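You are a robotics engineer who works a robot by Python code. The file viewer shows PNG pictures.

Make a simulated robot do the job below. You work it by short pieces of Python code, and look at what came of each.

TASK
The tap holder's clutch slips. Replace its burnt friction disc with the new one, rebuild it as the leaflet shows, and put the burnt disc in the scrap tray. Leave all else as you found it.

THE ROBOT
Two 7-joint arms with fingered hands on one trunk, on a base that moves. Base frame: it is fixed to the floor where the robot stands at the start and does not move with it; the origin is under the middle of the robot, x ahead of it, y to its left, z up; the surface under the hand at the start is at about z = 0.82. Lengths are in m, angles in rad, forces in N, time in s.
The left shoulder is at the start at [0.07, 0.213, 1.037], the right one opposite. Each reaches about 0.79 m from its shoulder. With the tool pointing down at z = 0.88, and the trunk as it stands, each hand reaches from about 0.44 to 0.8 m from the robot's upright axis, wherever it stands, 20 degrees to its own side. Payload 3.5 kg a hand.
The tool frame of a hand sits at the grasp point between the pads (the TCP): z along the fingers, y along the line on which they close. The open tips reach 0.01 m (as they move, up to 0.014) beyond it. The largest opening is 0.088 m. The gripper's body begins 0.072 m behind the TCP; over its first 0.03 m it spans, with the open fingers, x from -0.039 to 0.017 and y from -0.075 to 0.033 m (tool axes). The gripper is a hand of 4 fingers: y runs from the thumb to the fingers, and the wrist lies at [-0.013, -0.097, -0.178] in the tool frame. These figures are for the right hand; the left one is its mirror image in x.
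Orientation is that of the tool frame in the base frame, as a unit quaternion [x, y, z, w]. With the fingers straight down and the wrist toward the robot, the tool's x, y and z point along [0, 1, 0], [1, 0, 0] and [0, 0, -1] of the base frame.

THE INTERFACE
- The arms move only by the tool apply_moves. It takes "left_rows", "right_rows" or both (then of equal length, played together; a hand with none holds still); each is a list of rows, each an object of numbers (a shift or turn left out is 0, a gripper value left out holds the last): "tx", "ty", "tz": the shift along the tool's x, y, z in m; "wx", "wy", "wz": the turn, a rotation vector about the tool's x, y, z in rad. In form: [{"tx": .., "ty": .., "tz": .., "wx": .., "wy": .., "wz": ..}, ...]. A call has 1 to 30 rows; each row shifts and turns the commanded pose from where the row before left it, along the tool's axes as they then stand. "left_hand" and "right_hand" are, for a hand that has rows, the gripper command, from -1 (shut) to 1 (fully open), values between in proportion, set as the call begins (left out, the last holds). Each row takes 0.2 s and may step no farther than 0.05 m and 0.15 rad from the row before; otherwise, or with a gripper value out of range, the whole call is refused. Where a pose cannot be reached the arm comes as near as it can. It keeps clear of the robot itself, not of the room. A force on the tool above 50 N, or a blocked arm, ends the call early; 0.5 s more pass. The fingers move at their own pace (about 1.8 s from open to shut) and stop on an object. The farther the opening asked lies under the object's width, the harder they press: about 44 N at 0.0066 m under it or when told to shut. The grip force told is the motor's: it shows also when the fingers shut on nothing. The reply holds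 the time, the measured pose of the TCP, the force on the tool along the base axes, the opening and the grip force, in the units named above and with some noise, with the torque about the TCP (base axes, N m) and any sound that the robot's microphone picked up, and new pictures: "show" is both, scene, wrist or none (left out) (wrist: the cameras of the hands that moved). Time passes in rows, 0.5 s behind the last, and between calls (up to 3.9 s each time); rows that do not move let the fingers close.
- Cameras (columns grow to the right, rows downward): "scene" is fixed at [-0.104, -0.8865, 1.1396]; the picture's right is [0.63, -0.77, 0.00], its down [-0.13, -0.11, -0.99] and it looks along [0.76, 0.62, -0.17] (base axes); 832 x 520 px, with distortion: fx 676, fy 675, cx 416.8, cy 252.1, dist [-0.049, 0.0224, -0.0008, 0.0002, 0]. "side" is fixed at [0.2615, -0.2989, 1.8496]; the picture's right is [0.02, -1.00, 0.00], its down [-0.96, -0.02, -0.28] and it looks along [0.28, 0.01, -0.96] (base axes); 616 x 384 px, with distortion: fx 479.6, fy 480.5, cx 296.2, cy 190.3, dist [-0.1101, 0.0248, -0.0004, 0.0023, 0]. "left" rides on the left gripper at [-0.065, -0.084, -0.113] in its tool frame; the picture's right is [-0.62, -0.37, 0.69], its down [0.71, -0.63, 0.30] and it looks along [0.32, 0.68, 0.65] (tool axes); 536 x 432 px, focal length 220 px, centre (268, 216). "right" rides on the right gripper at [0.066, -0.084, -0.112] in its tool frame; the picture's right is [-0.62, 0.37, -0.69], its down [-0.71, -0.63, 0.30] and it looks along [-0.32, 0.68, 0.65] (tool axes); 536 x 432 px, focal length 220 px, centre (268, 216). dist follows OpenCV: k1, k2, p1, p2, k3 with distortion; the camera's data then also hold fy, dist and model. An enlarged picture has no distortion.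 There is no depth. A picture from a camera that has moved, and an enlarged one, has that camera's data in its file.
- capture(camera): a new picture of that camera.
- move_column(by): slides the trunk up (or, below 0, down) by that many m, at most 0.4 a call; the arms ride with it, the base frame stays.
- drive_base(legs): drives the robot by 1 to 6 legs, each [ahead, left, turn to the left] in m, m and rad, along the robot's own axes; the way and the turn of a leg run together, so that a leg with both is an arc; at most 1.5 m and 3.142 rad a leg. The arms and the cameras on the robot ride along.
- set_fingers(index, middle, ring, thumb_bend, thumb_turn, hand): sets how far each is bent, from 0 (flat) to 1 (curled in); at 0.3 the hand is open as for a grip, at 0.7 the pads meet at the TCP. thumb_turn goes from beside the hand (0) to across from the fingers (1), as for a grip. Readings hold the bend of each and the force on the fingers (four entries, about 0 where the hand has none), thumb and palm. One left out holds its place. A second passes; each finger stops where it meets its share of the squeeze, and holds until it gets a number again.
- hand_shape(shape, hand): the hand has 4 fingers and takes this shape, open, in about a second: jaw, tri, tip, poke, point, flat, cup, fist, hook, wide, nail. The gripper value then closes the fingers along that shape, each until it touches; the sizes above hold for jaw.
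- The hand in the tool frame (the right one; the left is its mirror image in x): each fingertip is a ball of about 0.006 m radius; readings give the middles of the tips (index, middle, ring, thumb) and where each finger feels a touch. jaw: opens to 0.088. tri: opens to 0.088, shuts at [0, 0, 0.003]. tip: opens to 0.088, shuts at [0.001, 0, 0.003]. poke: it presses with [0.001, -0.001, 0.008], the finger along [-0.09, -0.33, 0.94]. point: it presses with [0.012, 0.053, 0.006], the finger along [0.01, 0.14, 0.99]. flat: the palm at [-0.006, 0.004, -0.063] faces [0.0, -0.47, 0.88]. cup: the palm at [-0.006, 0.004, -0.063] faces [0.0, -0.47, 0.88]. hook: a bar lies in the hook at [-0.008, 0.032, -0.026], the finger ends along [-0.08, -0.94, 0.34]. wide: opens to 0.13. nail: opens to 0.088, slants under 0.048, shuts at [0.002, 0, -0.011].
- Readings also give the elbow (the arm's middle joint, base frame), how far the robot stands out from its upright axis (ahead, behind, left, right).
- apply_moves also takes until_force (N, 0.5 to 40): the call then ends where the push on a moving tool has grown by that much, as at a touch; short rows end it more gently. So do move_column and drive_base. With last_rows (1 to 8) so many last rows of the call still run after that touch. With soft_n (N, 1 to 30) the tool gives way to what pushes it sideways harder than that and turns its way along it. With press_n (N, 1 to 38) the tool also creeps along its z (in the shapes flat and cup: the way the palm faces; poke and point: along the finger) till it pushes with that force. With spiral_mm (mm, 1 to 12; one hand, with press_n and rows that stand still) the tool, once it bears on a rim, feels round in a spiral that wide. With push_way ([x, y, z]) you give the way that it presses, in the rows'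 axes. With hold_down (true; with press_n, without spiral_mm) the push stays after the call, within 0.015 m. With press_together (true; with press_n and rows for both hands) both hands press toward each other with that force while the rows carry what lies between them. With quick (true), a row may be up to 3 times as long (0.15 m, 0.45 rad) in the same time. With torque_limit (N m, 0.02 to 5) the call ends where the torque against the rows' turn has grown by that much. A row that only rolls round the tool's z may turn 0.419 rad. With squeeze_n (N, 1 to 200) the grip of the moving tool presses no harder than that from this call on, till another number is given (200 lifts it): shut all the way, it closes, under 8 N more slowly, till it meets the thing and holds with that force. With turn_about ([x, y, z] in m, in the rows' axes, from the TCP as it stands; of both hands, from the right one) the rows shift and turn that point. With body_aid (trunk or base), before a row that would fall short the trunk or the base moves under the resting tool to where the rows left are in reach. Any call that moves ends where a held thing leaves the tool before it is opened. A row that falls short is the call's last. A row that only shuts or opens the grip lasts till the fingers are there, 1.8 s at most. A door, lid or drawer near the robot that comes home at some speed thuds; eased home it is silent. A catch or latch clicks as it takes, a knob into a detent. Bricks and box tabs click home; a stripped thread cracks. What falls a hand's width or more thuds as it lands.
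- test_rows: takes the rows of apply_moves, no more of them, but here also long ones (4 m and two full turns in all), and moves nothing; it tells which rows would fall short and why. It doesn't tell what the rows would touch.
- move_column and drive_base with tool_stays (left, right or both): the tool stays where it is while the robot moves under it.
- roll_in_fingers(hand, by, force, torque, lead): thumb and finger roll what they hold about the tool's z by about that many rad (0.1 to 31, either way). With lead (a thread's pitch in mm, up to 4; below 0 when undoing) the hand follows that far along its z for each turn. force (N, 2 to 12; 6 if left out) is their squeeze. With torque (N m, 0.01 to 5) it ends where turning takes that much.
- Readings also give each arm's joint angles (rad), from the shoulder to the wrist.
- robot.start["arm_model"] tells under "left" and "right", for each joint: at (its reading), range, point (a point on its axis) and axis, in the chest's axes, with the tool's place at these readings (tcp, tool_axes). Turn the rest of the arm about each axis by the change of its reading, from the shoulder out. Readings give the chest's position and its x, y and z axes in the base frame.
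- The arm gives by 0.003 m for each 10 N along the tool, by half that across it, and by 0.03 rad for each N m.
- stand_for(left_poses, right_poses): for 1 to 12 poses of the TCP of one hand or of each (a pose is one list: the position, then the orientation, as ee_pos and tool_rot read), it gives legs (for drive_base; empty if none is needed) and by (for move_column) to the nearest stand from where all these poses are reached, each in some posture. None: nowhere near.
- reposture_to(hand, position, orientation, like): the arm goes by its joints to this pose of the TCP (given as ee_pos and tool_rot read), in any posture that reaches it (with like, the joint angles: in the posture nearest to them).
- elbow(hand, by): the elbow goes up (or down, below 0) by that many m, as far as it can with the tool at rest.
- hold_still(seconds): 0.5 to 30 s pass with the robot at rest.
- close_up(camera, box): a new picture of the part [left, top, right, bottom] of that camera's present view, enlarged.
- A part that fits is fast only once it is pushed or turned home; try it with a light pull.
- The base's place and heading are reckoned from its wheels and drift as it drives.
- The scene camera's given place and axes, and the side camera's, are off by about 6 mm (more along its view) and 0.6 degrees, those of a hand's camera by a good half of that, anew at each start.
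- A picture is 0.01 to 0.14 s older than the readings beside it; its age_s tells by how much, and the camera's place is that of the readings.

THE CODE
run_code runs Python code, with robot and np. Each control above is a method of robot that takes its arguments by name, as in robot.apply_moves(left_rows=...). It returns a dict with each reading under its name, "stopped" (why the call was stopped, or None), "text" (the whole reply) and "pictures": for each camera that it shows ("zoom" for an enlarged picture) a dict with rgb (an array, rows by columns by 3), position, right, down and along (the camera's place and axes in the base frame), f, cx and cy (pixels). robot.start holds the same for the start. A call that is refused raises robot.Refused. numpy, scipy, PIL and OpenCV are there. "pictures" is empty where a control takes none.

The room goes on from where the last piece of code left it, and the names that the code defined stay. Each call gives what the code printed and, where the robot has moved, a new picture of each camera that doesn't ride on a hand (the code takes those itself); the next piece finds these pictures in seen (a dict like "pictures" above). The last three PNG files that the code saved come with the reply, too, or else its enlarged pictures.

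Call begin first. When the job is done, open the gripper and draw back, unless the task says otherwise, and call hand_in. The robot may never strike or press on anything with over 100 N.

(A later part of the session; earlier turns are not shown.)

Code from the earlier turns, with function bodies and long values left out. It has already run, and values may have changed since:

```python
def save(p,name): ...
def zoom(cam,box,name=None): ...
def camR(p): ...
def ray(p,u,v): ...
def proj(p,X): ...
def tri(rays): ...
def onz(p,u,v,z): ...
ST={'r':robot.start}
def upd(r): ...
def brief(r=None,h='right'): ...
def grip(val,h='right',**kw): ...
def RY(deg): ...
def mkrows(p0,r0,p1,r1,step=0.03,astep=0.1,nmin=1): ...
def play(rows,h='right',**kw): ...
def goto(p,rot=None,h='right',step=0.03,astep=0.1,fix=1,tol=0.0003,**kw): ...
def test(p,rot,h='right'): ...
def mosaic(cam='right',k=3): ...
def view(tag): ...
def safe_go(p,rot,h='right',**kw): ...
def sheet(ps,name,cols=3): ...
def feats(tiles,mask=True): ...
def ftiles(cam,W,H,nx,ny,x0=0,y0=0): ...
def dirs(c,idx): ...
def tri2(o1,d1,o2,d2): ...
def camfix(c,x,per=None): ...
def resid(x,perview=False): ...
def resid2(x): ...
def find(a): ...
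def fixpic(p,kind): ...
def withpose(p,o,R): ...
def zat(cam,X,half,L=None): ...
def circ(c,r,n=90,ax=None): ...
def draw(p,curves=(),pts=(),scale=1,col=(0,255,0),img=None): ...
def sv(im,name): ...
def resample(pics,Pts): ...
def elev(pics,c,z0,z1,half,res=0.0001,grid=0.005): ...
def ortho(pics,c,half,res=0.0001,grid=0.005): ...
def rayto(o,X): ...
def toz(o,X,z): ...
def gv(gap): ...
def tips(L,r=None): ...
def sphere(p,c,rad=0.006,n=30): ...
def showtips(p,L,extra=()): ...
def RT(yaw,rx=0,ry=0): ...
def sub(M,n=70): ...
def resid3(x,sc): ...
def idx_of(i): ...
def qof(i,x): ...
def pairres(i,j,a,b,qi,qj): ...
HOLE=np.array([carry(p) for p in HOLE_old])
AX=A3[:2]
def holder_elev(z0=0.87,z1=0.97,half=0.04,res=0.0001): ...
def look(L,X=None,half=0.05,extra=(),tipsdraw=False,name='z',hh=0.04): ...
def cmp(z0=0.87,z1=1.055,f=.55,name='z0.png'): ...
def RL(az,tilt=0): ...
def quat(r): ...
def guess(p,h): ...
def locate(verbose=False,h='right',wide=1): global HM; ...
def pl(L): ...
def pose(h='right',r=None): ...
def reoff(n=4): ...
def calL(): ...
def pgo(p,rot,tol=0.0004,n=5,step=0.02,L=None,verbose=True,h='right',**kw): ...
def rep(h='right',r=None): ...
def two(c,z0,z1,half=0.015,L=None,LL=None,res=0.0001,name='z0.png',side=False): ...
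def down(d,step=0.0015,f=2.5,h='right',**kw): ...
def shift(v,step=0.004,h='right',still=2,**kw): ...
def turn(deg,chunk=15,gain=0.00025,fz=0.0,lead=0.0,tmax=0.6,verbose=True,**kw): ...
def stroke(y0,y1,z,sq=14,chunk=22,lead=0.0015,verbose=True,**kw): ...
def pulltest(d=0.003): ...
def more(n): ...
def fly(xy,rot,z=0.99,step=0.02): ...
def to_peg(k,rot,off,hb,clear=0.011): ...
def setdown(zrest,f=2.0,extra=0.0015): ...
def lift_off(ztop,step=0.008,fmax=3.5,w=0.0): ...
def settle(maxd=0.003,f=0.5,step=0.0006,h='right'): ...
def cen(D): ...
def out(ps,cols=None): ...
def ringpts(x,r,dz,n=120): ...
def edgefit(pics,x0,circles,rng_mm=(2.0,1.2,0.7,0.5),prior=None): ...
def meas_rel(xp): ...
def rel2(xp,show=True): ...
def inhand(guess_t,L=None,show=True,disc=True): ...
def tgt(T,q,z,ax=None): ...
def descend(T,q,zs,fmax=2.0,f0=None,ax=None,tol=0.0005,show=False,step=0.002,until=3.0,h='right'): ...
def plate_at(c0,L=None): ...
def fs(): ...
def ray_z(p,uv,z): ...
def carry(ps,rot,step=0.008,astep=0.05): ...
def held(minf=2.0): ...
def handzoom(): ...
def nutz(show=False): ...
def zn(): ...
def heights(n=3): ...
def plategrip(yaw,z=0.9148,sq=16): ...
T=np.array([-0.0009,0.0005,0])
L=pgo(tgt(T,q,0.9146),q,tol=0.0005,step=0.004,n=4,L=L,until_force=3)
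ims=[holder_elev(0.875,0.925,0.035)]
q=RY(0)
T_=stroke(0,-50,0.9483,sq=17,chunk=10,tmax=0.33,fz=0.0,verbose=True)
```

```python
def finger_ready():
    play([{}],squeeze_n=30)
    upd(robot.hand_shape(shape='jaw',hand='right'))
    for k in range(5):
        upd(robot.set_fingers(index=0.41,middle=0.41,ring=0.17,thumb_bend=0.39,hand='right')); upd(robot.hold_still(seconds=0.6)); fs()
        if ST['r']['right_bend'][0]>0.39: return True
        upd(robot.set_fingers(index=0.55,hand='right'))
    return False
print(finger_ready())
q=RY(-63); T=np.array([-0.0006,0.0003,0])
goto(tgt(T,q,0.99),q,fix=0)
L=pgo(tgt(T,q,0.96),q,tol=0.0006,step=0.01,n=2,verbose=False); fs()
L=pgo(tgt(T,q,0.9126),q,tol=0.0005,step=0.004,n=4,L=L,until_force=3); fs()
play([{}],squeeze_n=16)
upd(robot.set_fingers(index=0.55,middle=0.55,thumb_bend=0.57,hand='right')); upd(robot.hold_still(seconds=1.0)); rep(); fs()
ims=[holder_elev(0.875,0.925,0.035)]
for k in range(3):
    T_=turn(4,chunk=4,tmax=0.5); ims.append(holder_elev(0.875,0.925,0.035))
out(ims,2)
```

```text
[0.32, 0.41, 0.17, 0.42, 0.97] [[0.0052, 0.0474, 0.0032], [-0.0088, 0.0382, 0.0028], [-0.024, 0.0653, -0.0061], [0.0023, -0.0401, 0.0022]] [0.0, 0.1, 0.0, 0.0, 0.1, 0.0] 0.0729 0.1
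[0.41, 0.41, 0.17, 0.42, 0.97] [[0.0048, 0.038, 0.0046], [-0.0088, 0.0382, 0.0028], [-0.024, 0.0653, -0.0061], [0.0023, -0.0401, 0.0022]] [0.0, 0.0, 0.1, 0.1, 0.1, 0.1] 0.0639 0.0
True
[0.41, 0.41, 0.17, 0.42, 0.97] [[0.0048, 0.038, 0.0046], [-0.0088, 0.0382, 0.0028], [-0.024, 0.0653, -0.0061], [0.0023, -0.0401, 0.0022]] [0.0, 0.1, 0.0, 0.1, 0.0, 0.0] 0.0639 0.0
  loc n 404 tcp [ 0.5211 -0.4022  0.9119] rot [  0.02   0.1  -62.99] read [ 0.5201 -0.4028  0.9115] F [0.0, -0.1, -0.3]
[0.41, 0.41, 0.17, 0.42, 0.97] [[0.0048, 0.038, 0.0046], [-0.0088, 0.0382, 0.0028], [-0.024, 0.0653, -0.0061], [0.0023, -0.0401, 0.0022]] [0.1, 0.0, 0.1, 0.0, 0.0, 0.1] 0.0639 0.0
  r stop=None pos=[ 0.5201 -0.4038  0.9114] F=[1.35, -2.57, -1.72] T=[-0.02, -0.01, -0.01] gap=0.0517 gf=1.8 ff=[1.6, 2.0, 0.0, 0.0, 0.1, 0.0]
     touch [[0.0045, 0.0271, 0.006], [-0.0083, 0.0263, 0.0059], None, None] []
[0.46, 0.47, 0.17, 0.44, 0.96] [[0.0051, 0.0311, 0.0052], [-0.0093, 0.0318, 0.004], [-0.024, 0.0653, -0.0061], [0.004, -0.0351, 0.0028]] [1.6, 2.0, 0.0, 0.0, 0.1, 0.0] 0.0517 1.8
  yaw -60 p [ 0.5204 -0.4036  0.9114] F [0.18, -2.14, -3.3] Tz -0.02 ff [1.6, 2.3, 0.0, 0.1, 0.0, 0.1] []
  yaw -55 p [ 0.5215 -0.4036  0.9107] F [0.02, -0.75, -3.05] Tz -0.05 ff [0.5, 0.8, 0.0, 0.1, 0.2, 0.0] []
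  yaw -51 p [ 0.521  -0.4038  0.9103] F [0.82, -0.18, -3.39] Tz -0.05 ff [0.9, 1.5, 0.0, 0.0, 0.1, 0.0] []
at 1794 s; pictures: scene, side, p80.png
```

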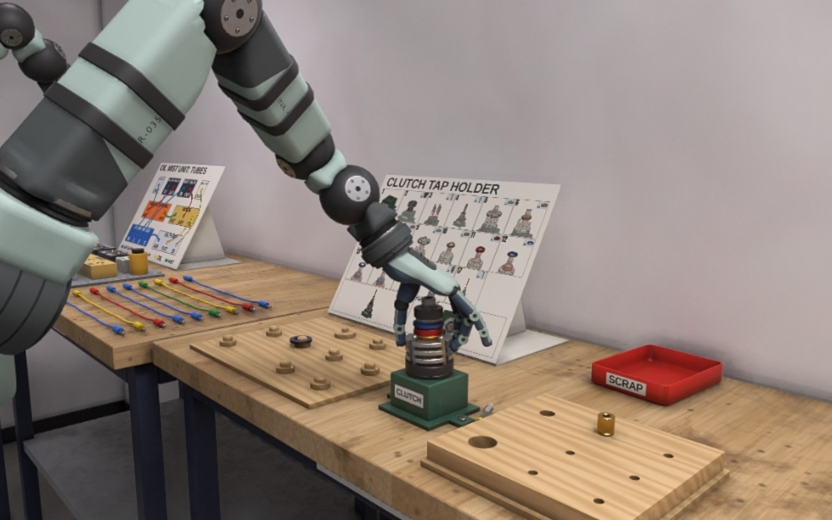

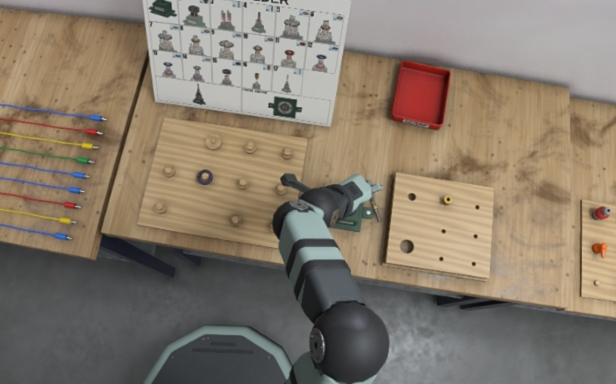

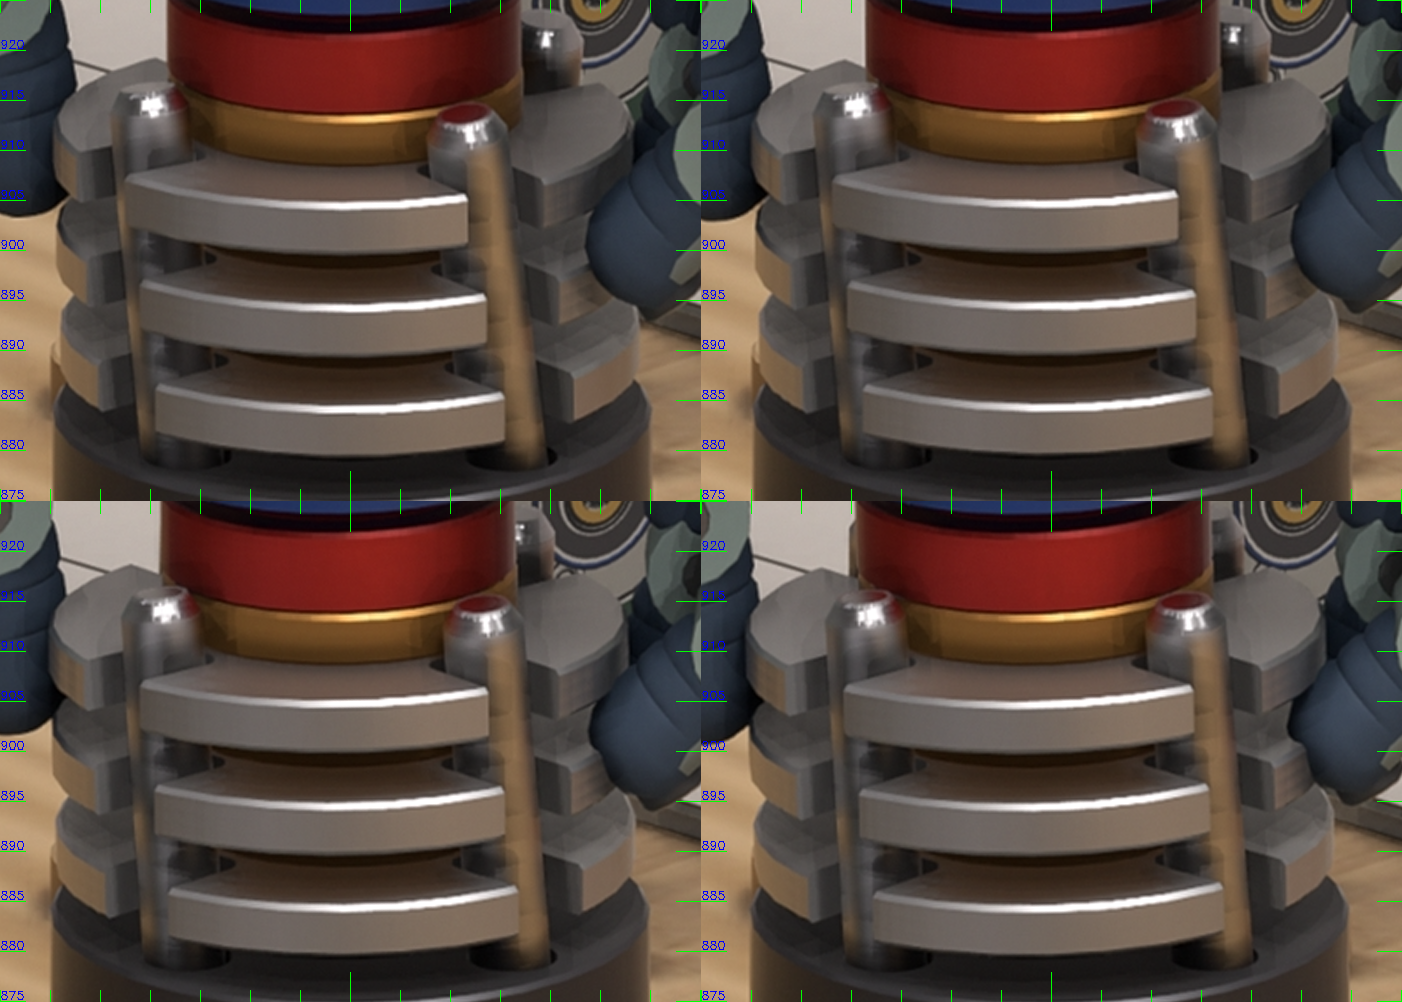

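```python
upd(robot.set_fingers(index=0.37,middle=0.37,thumb_bend=0.37,hand='right')); upd(robot.hold_still(seconds=0.5)); fs(); rep()
shift([0,0,0.088],step=0.008); heights(2); ims=[holder_elev(0.875,0.925,0.035)]
play([{}],squeeze_n=30); upd(robot.hand_shape(shape='tri',hand='right')); grip(gv(0.048)); fs()
q=RY(-60); goto(np.r_[AX,0.985]-q.apply(cen(0.036)),q,fix=0); fs()
L=pgo(np.r_[AX,0.9483]-q.apply([0,0.0,0]),q,tol=0.0005,step=0.008)
grip(-1,squeeze_n=15); upd(robot.hold_still(seconds=0.8)); rep()
for k in range(3):
    T_=turn(4,chunk=4,tmax=0.5); ims.append(holder_elev(0.875,0.925,0.035))
    if abs(T_[-1])>0.2: break
out(ims,2)
```

```text
[0.37, 0.37, 0.17, 0.38, 0.97] [[0.0054, 0.0422, 0.0034], [-0.0087, 0.0425, 0.0029], [-0.024, 0.0653, -0.0061], [0.0006, -0.0423, 0.003]] [0.1, 0.0, 0.0, 0.1, 0.0, 0.0] 0.0697 0.1
  r stop=None pos=[ 0.5202 -0.4041  0.9117] F=[0.15, -0.06, -0.29] T=[0.01, 0.03, -0.03] gap=0.0697 gf=0.1 ff=[0.1, 0.0, 0.0, 0.1, 0.0, 0.0]
     touch None []
higher than at first by mm: {'nuttop': np.float64(0.014), 'nutback': np.float64(0.107), 'washer': np.float64(-0.027), 'blue': np.float64(0.029), 'redbot': np.float64(-0.02), 'p9': np.float64(-0.177), 'p5': np.float64(0.033), 'hub': np.float64(0.108)}
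[0.48, 0.48, 0.95, 0.5, 1.0] [[0.0069, 0.0299, 0.0045], [-0.0067, 0.0299, 0.0031], [-0.0202, -0.006, -0.0459], [0.0002, -0.0301, 0.0013]] [0.0, 0.1, 0.0, 0.1, 0.0, 0.0] 0.0462 0.0
[0.48, 0.48, 0.95, 0.5, 1.0] [[0.0069, 0.0299, 0.0045], [-0.0067, 0.0299, 0.0031], [-0.0202, -0.006, -0.0459], [-0.0002, -0.0316, 0.0022]] [0.0, 0.0, 0.0, 0.0, 0.1, 0.0] 0.0479 0.1
  loc n 375 tcp [ 0.5209 -0.4028  0.9476] rot [  0.19   0.12 -60.23] read [ 0.5209 -0.4036  0.947 ] F [1.0, -0.4, -0.7]
  r stop=None pos=[ 0.5207 -0.4038  0.9468] F=[-0.66, 0.46, -0.07] T=[0.03, 0.04, -0.02] gap=0.0274 gf=14.9 ff=[6.4, 6.9, 0.0, 0.0, 13.1, 0.0]
     touch [[0.0055, 0.0157, 0.0029], [-0.0049, 0.016, 0.0031], None, [-0.0001, -0.0162, 0.002]] []
  yaw -56 p [ 0.5196 -0.4037  0.947 ] F [-1.29, 0.06, -0.19] Tz -0.06 ff [5.9, 7.5, 0.0, 0.0, 13.4, 0.0] []
  yaw -52 p [ 0.5194 -0.4033  0.9472] F [0.09, -1.21, 0.09] Tz -0.03 ff [6.2, 8.3, 0.0, 0.1, 13.3, 0.0] []
  yaw -49 p [ 0.5185 -0.4021  0.9484] F [1.91, -0.41, -0.03] Tz -0.12 ff [6.7, 8.1, 0.1, 0.0, 14.1, 0.0] []
at 1811 s; pictures: scene, side, p81.png
```

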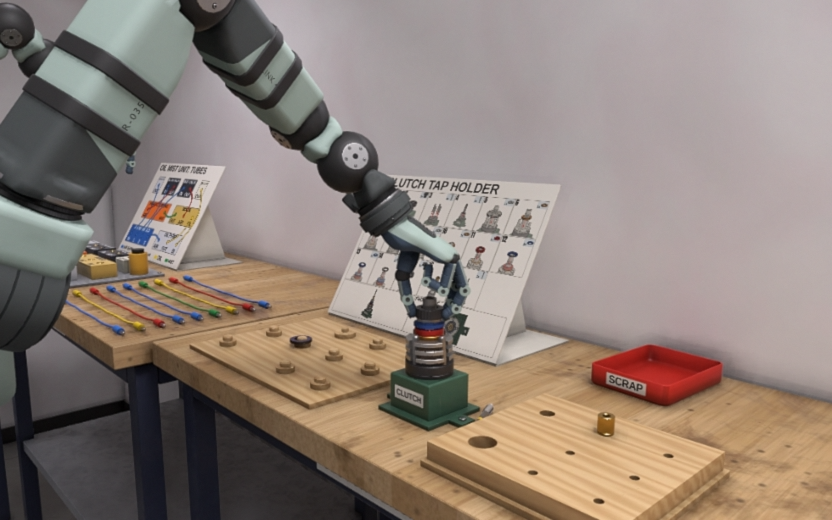

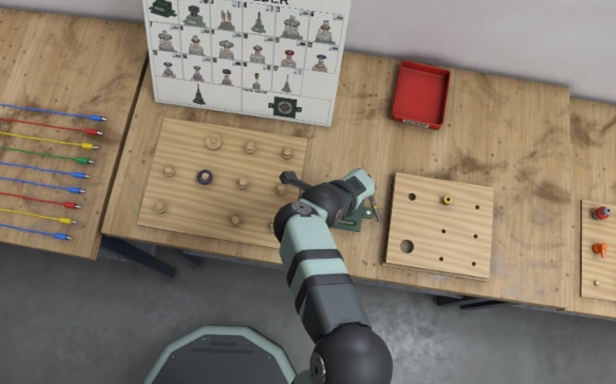

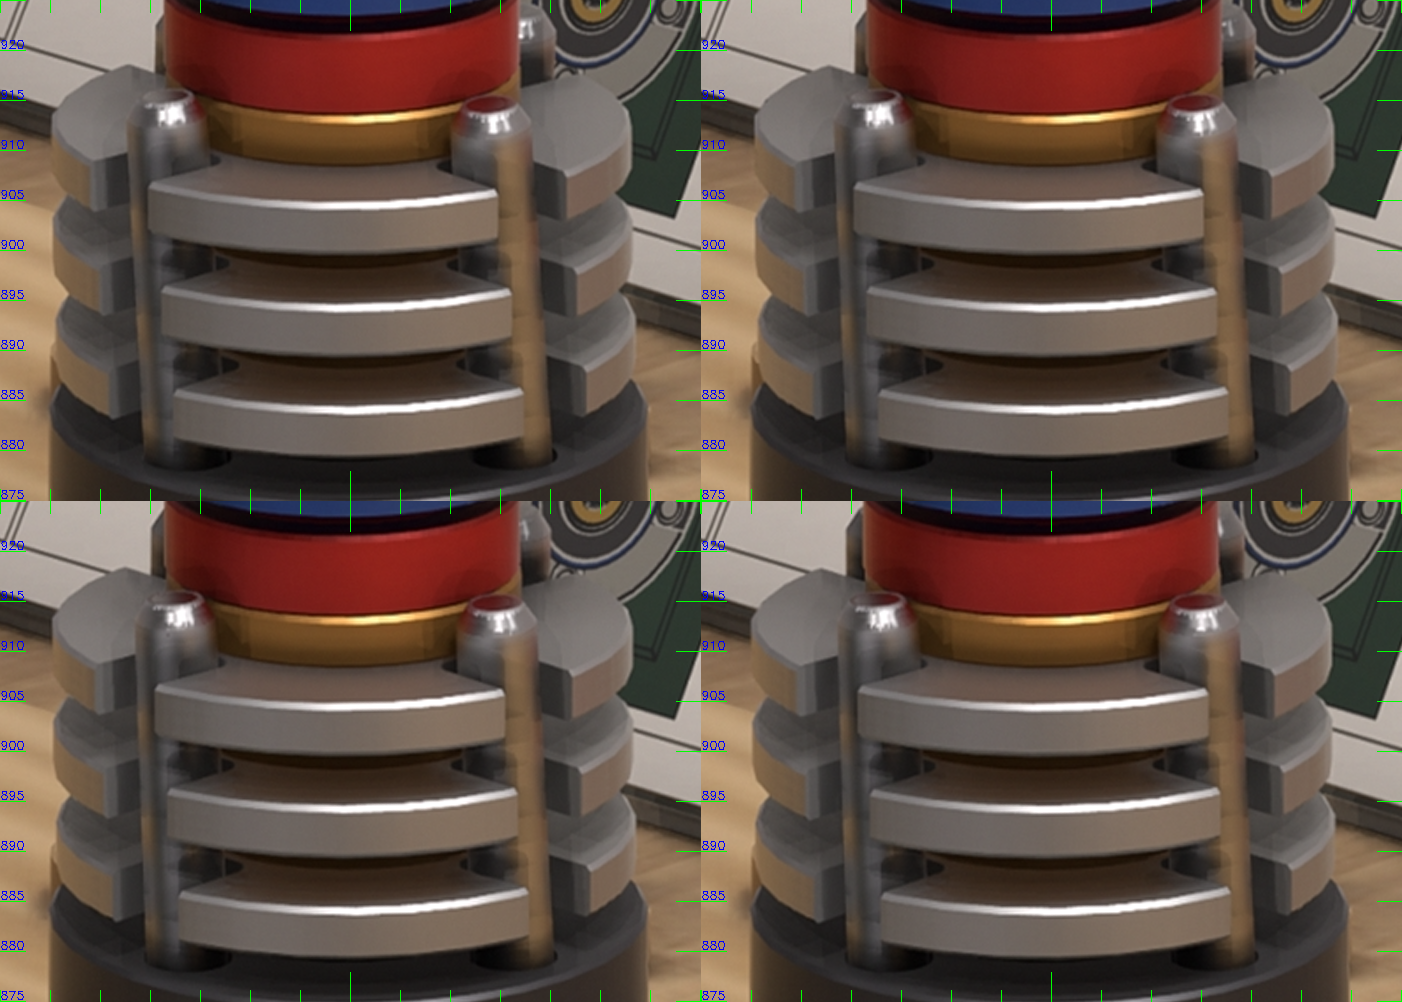

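```python
ims=[]
shift([0.0006,-0.0008,0],still=3); rep()
for k in range(4):
    T_=turn(3,chunk=3,tmax=0.5,gain=0.00015); ims.append(holder_elev(0.875,0.925,0.035))
    if abs(T_[-1])>0.18: break
out(ims,2)
```

```text
r stop=None pos=[ 0.5191 -0.4036  0.949 ] F=[0.46, 1.85, -0.17] T=[-0.01, 0.01, -0.12] gap=0.0266 gf=14.8 ff=[5.8, 7.8, 0.0, 0.0, 15.1, 0.0]
     touch [[0.0054, 0.0151, 0.0034], [-0.0072, 0.0161, 0.0033], None, [-0.0006, -0.0171, 0.0019]] ["right joints allow a turn about the tool's z of: [3.665, -4.712]"]
  yaw -46 p [ 0.5195 -0.4032  0.9489] F [0.78, 2.7, 0.07] Tz -0.1 ff [5.8, 7.7, 0.0, 0.1, 14.9, 0.0] []
  yaw -42 p [ 0.5206 -0.4019  0.948 ] F [1.26, 2.49, 0.64] Tz -0.2 ff [5.8, 7.7, 0.0, 0.1, 14.8, 0.1] []
at 1813 s; pictures: scene, side, p82.png
```

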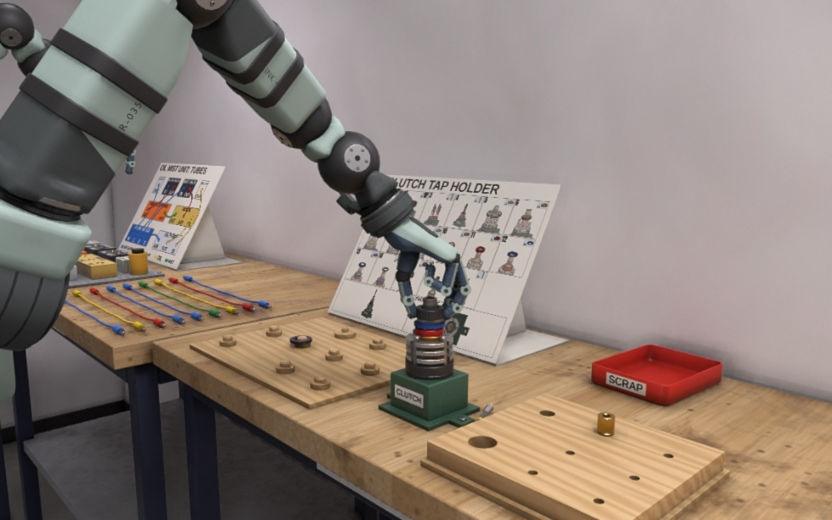

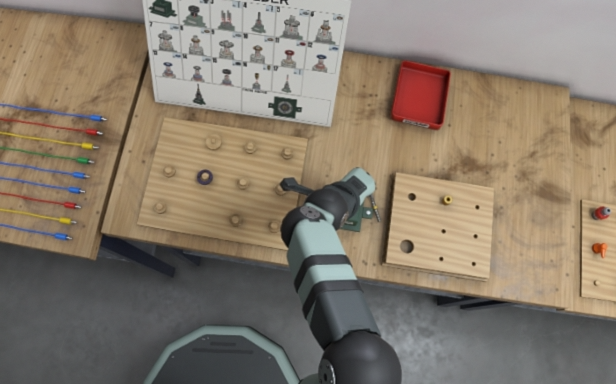

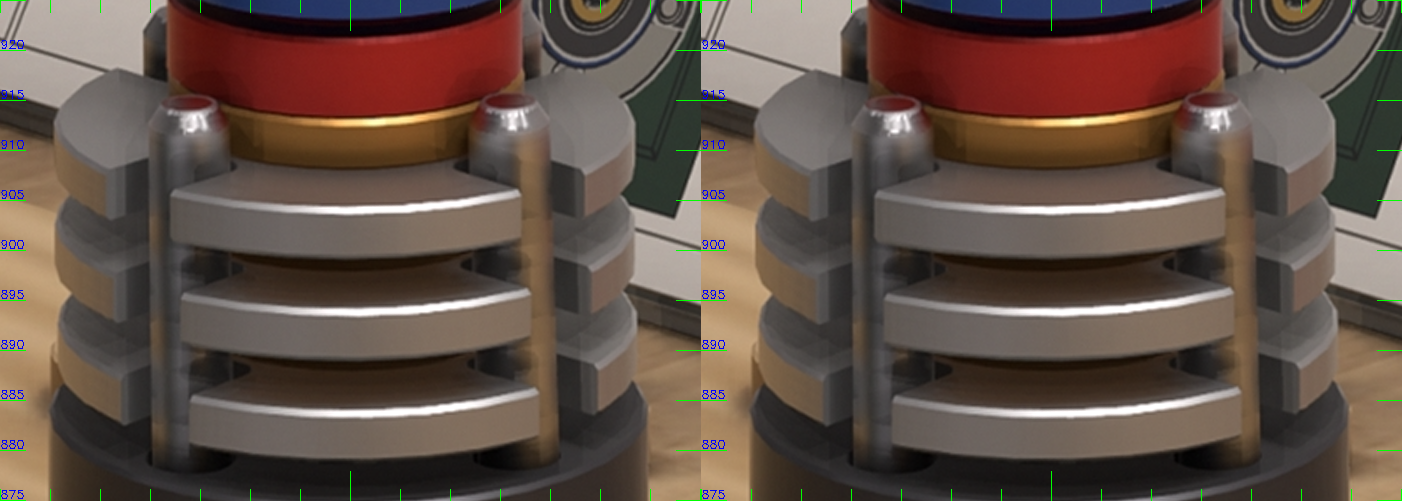

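```python
upd(robot.hold_still(seconds=5)); rep(); E1=holder_elev(0.875,0.925,0.035)
T_=turn(3,chunk=3,tmax=0.5,gain=0.00015); upd(robot.hold_still(seconds=4)); rep(); E2=holder_elev(0.875,0.925,0.035)
out([E1,E2])
grip(gv(0.05)); shift([0,0,0.05],step=0.01); upd(robot.hold_still(seconds=2)); heights(2)
cmp(0.87,0.97,1.0,name='z2.png')
```

```text
r stop=None pos=[ 0.521  -0.4018  0.9479] F=[1.93, 2.52, 0.47] T=[-0.04, -0.04, -0.07] gap=0.0266 gf=14.8 ff=[6.5, 8.5, 0.0, 0.0, 14.4, 0.0]
     touch [[0.005, 0.0146, 0.0032], [-0.0071, 0.016, 0.0027], None, [-0.0017, -0.0167, 0.0017]] []
  yaw -40 p [ 0.521  -0.4018  0.9482] F [1.47, 1.97, 0.02] Tz -0.13 ff [6.2, 7.9, 0.0, 0.0, 14.2, 0.0] []
  r stop=None pos=[ 0.521  -0.4019  0.9482] F=[1.52, 2.12, 0.07] T=[-0.02, -0.05, -0.06] gap=0.0266 gf=15.3 ff=[6.2, 8.2, 0.0, 0.1, 13.9, 0.0]
     touch [[0.0045, 0.015, 0.0033], [-0.0061, 0.0161, 0.0028], None, [-0.0013, -0.0167, 0.0024]] []
higher than at first by mm: {'nuttop': np.float64(0.007), 'nutback': np.float64(0.011), 'washer': np.float64(-0.039), 'blue': np.float64(-0.011), 'redbot': np.float64(-0.053), 'p9': np.float64(-0.212), 'p5': np.float64(-0.001), 'hub': np.float64(-0.003)}
at 1828 s; pictures: scene, side, p83.png, z2.png
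```

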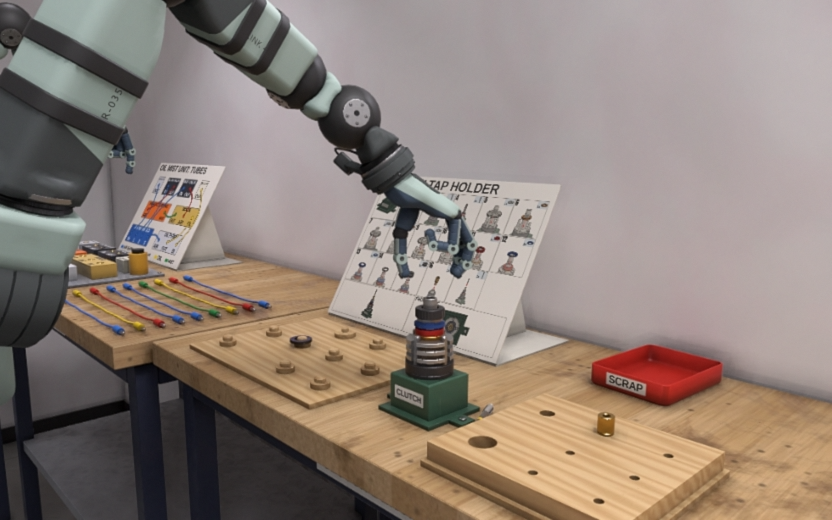

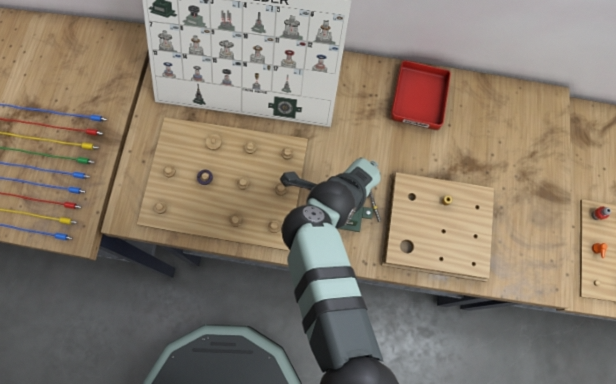

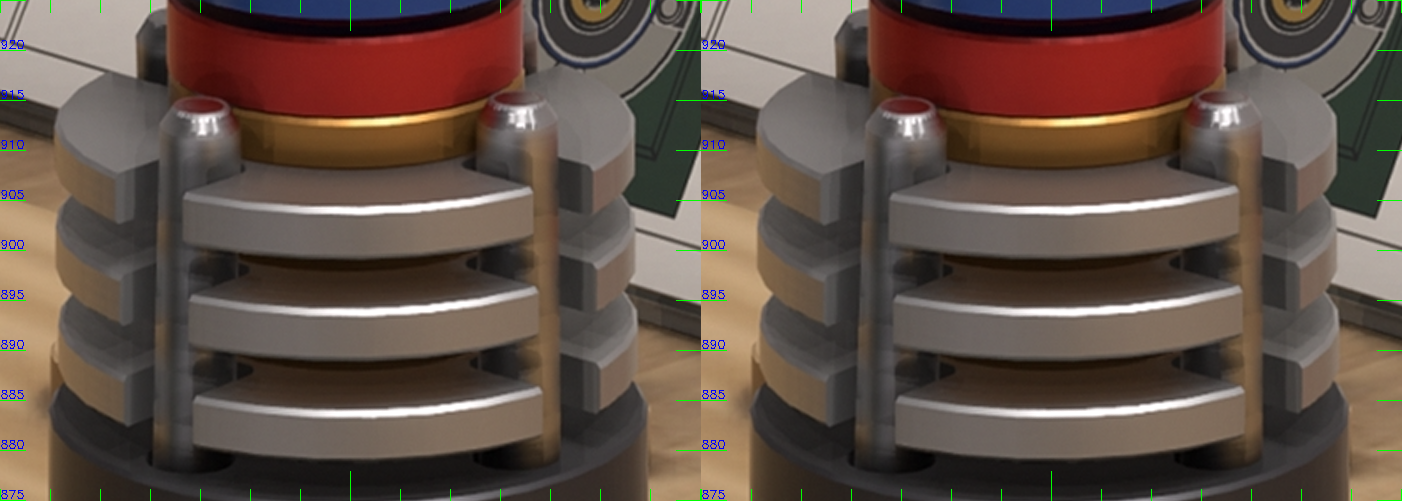

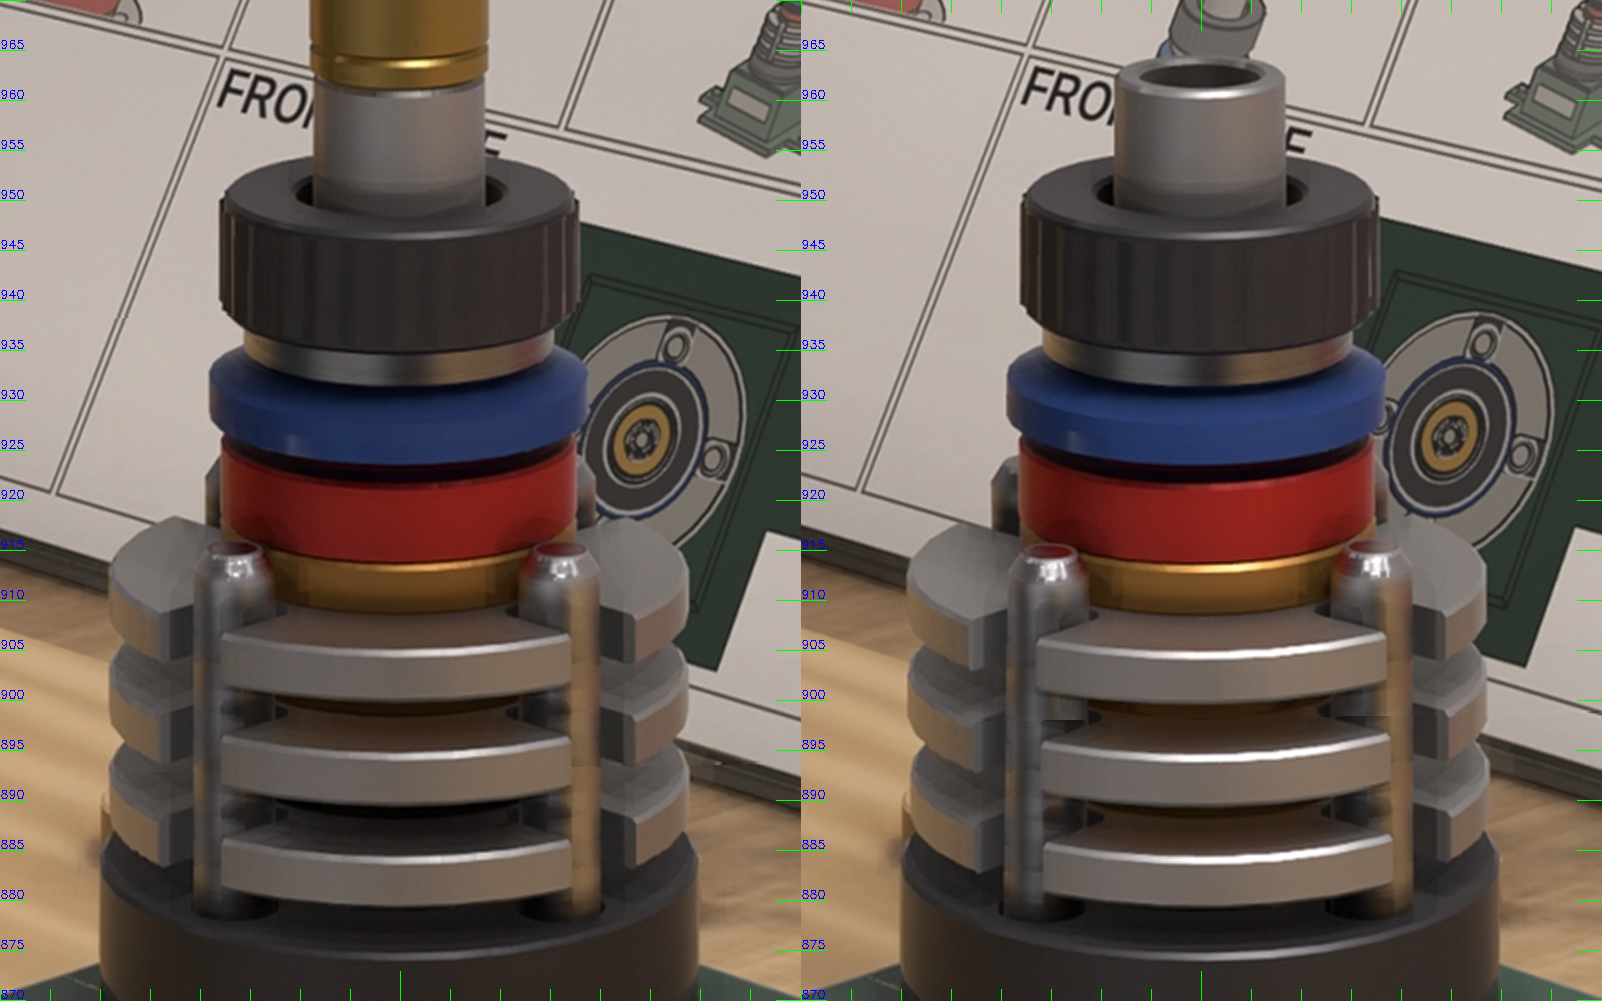

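```python
print(HOLE[1])
grip(gv(0.034),squeeze_n=30)
q=RY(-25); fly(HOLE[1],q,z=1.0,step=0.02); goto([*HOLE[1][:2],0.92],q,fix=0,step=0.02); rep()
L=locate(True); c=np.r_[HOLE[1][:2],HOLE[1][2]+0.02]
ph,ps=zat('right',c,0.025,L),zat('scene',c,0.035)
out([elev([ps],c,c[2]-0.03,c[2]+0.012,0.02),elev([ph],c,c[2]-0.04,c[2]+0.02,0.02),ortho([ph],c,0.02)]); fs(); print(c)
```

```text
[ 0.5352 -0.6274  0.8466]
  r stop=None pos=[ 0.5354 -0.628   0.9183] F=[-0.2, 0.3, -0.6] T=[0.0, 0.0, 0.01] gap=0.0332 gf=0.1 ff=[0.1, 0.0, 0.0, 0.1, 0.0, 0.0]
     touch None ["right joints allow a turn about the tool's z of: [1.396, -1.222]"]
  loc n 686 tcp [ 0.5369 -0.6282  0.9173] rot [  0.18   0.19 -24.61] read [ 0.5354 -0.628   0.9183] F [-0.2, 0.3, -0.6]
[0.55, 0.54, 0.95, 0.55, 1.0] [[0.0069, 0.0219, 0.0028], [-0.0078, 0.0229, 0.0033], [-0.0213, -0.0054, -0.046], [-0.0003, -0.0233, 0.0029]] [0.1, 0.0, 0.0, 0.1, 0.0, 0.0] 0.0332 0.1
[ 0.5352 -0.6274  0.8666]
at 1834 s; pictures: scene, side, p84.png
```

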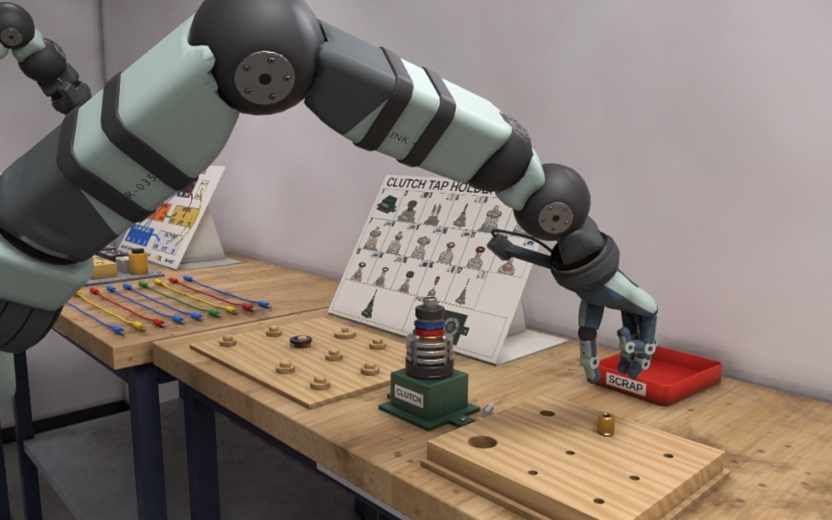

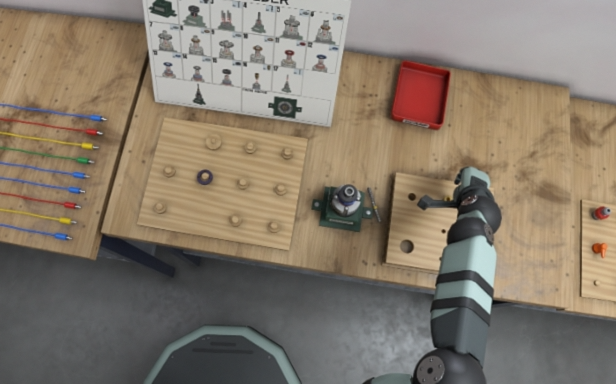

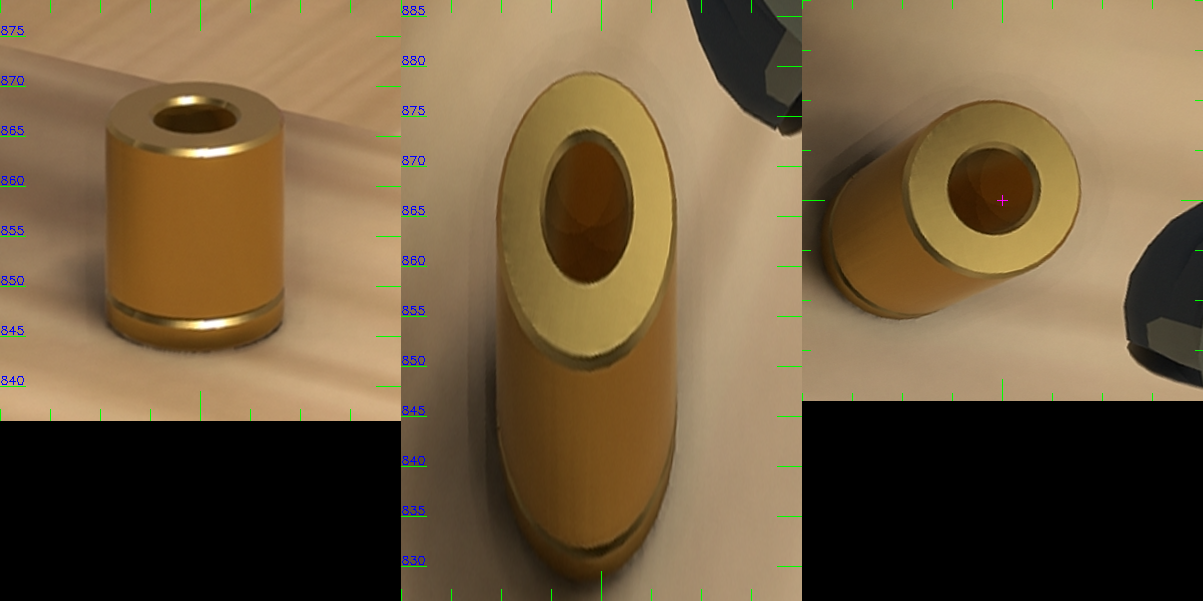

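```python
CC=np.array([0.5364,-0.6266,0.8668]); TC=np.array([0,0.0008,0]); t=CC-q.apply(TC)
L=pgo([*t[:2],0.878],q,tol=0.0005,step=0.01)
L=pgo([*t[:2],0.8615],q,tol=0.0005,step=0.003,L=L,until_force=3); fs()
grip(gv(0.022)); fs()
grip(-1,squeeze_n=5.5); upd(robot.hold_still(seconds=1.5)); rep(); fs()
NIM=[handzoom()]
shift([0,0,0.005],step=0.001); held(); rep()
for k in range(3): upd(robot.hold_still(seconds=3)); held()
NIM.append(handzoom()); NIM.append(zat('scene',CC,0.04)); out(NIM)
```

```text
loc n 480 tcp [ 0.5363 -0.626   0.8781] rot [ -0.01  -0.02 -25.09] read [ 0.5342 -0.6256  0.8788] F [0.5, -0.1, -0.2]
  loc n 396 tcp [ 0.5352 -0.6262  0.8611] rot [  0.01   0.   -25.09] read [ 0.5352 -0.6254  0.8616] F [-0.4, -0.2, 0.4]
[0.55, 0.54, 0.95, 0.55, 1.0] [[0.0069, 0.0219, 0.0028], [-0.0078, 0.0229, 0.0033], [-0.0213, -0.0054, -0.046], [-0.0003, -0.0233, 0.0029]] [0.0, 0.1, 0.0, 0.0, 0.0, 0.0] 0.0332 0.0
[0.61, 0.61, 0.95, 0.62, 1.0] [[0.0064, 0.0161, 0.0035], [-0.0077, 0.0164, 0.0026], [-0.0209, -0.0055, -0.0472], [0.0001, -0.0169, 0.0027]] [0.0, 0.1, 0.1, 0.1, 0.0, 0.0] 0.0193 0.1
  r stop=None pos=[ 0.5339 -0.6269  0.8623] F=[-0.61, 0.32, 0.03] T=[0.0, 0.02, 0.03] gap=0.0102 gf=5.4 ff=[2.4, 2.5, 0.0, 0.1, 5.4, 0.0]
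     touch [[0.0045, 0.0079, 0.0034], [-0.0048, 0.0069, 0.0033], None, [0.0003, -0.0083, 0.0036]] []
[0.65, 0.65, 1.0, 0.65, 1.0] [[0.0081, 0.011, 0.0024], [-0.0072, 0.0106, 0.0036], [-0.0202, -0.0046, -0.0553], [-0.0001, -0.0128, 0.0026]] [2.4, 2.5, 0.0, 0.1, 5.4, 0.0] 0.0102 5.4
   at [ 0.5346 -0.6261  0.8674] ff [2.6, 2.9, 0.0, 0.0, 5.2, 0.1] touch [[5.2, 8.2, 3.0], [-5.0, 6.6, 2.0], None, [-0.6, -7.3, 2.7]] []
  r stop=None pos=[ 0.5346 -0.6261  0.8674] F=[-0.67, 0.4, -0.43] T=[0.0, 0.0, 0.01] gap=0.0102 gf=5.3 ff=[2.6, 2.9, 0.0, 0.0, 5.2, 0.1]
     touch [[0.0052, 0.0082, 0.003], [-0.005, 0.0066, 0.002], None, [-0.0006, -0.0073, 0.0027]] ["right joints allow a turn about the tool's z of: [1.571, -1.396]"]
   at [ 0.5346 -0.6261  0.8675] ff [2.5, 2.8, 0.1, 0.0, 5.2, 0.0] touch [[5.7, 7.8, 2.6], [-4.8, 6.5, 3.3], None, [-0.1, -7.3, 3.7]] []
   at [ 0.5346 -0.6261  0.8675] ff [2.5, 2.9, 0.1, 0.1, 5.1, 0.0] touch [[4.9, 8.1, 2.8], [-5.8, 7.5, 2.7], None, [0.4, -8.1, 2.9]] []
   at [ 0.5347 -0.6261  0.8675] ff [2.5, 2.9, 0.1, 0.0, 5.1, 0.0] touch [[4.8, 8.1, 2.7], [-4.9, 6.5, 3.4], None, [-0.1, -7.9, 2.6]] []
at 1855 s; pictures: scene, side, p85.png
```

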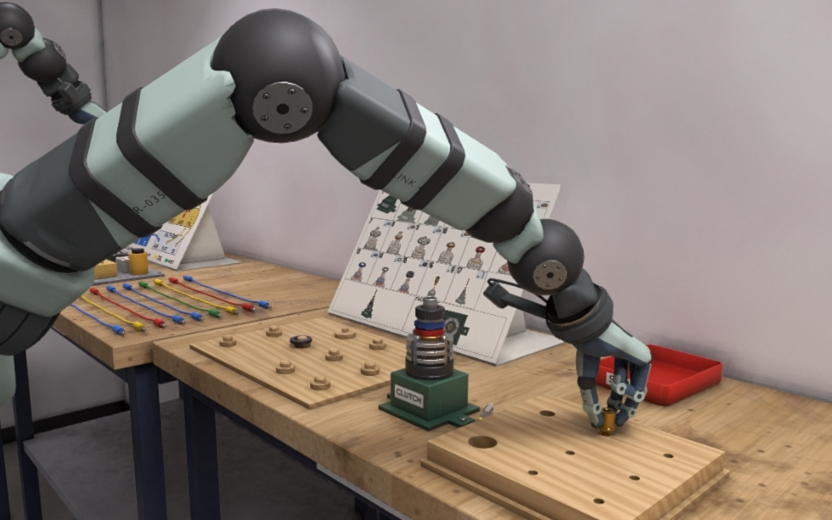

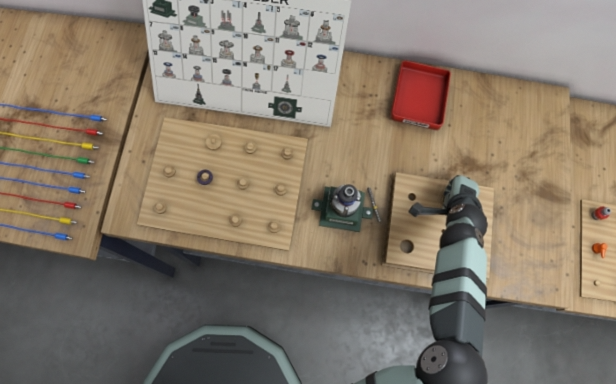

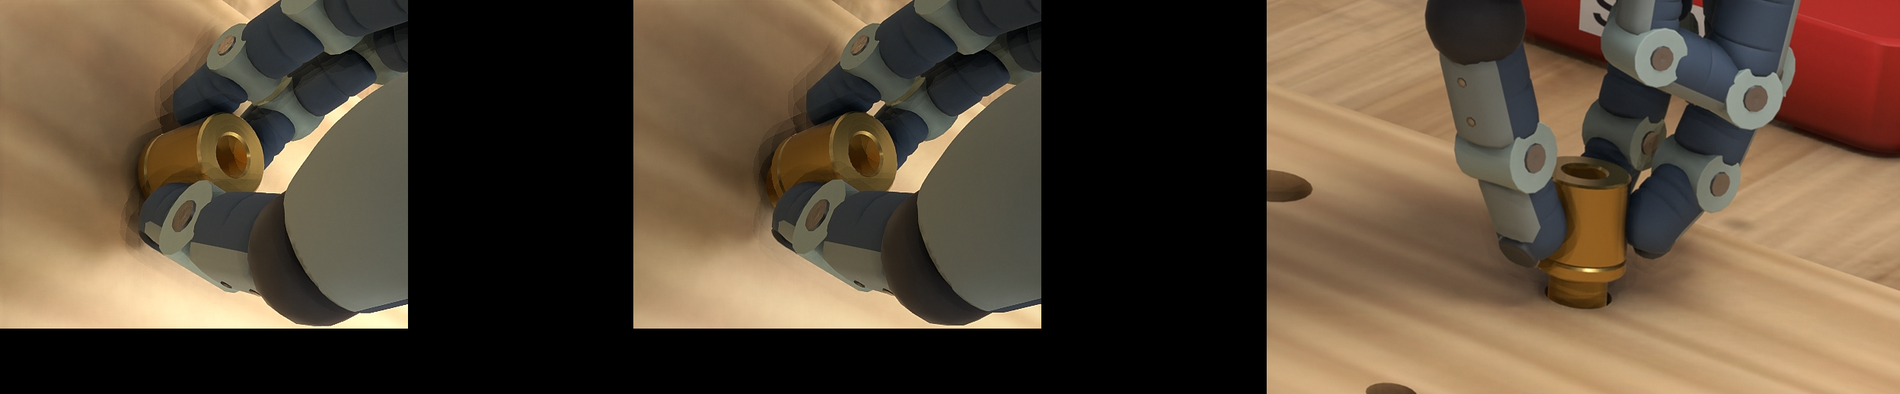

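```python
shift([0,0,0.012],step=0.002); ok=held()
for k in range(2):
    for v in ([0.0,0.015,0.004],[0,-0.015,-0.004]):
        shift(v,step=0.008,still=3); ok=ok and held()
NIM=[handzoom()]
q=RY(-51)
if ok: ok=carry([[0.53,-0.56,0.91],[0.525,-0.48,1.005]],RY(-40),step=0.010)
TC=np.array([0,0.0008,0.0275])   # tip of the collet's shank
if ok: ok=carry([tgt(TC,q,0.974)],q)
if ok:
    L=pgo(tgt(TC,q,0.968),q,tol=0.0006,step=0.004,n=2); held()
    print((L['p']+L['r'].apply(TC))-np.r_[AX,0])
    ph=zat('right',[*AX,0.98],0.03,L)
    out([holder_elev(0.95,1.01,0.025),elev([ph],AX,0.945,1.015,0.025),handzoom()])
```

```text
at [ 0.5341 -0.6256  0.8785] ff [2.7, 2.9, 0.0, 0.0, 5.0, 0.0] touch [[5.3, 8.0, 3.0], [-5.0, 6.3, 3.1], None, [0.1, -7.8, 2.9]] []
   at [ 0.5346 -0.6111  0.8824] ff [2.8, 2.9, 0.0, 0.1, 5.0, 0.0] touch [[5.0, 7.4, 3.3], [-4.7, 6.5, 2.8], None, [-0.6, -8.0, 3.0]] []
   at [ 0.5352 -0.6263  0.8783] ff [2.7, 3.0, 0.0, 0.1, 4.9, 0.1] touch [[5.5, 8.4, 3.5], [-5.4, 7.6, 3.4], None, [0.6, -7.5, 3.1]] []
   at [ 0.5344 -0.6117  0.8824] ff [3.0, 3.0, 0.0, 0.1, 5.5, 0.0] touch [[5.1, 7.5, 3.4], [-5.0, 6.6, 3.0], None, [0.1, -8.0, 2.7]] []
   at [ 0.5326 -0.6258  0.8804] ff [3.2, 3.2, 0.0, 0.0, 5.5, 0.1] touch [[5.0, 7.4, 3.4], [-5.3, 6.9, 3.1], None, [0.3, -8.3, 2.9]] []
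   at [ 0.5318 -0.5624  0.9099] ff [3.3, 3.4, 0.1, 0.0, 5.3, 0.0] touch [[4.7, 7.1, 2.7], [-4.8, 6.7, 3.1], None, [-0.4, -8.0, 2.8]] []
   at [ 0.5243 -0.4767  1.0041] ff [3.2, 3.1, 0.0, 0.0, 5.2, 0.1] touch [[5.3, 7.8, 2.5], [-4.6, 8.1, 3.3], None, [-0.2, -7.7, 2.5]] []
   at [ 0.5195 -0.4023  1.0004] ff [3.0, 3.4, 0.1, 0.1, 5.1, 0.0] touch [[4.6, 8.2, 2.4], [-5.1, 8.3, 2.8], None, [0.1, -7.9, 3.2]] []
  loc n 612 tcp [ 0.5202 -0.4025  0.995 ] rot [  0.04   0.01 -51.03] read [ 0.5195 -0.4033  0.995 ] F [0.0, -0.8, -1.0]
   at [ 0.5195 -0.4033  0.995 ] ff [3.1, 3.1, 0.1, 0.0, 4.9, 0.0] touch [[4.5, 7.7, 3.2], [-5.1, 8.8, 3.0], None, [0.7, -7.5, 3.2]] []
[-0.0001 -0.0002  0.9675]
at 1870 s; pictures: scene, side, p86.png
```

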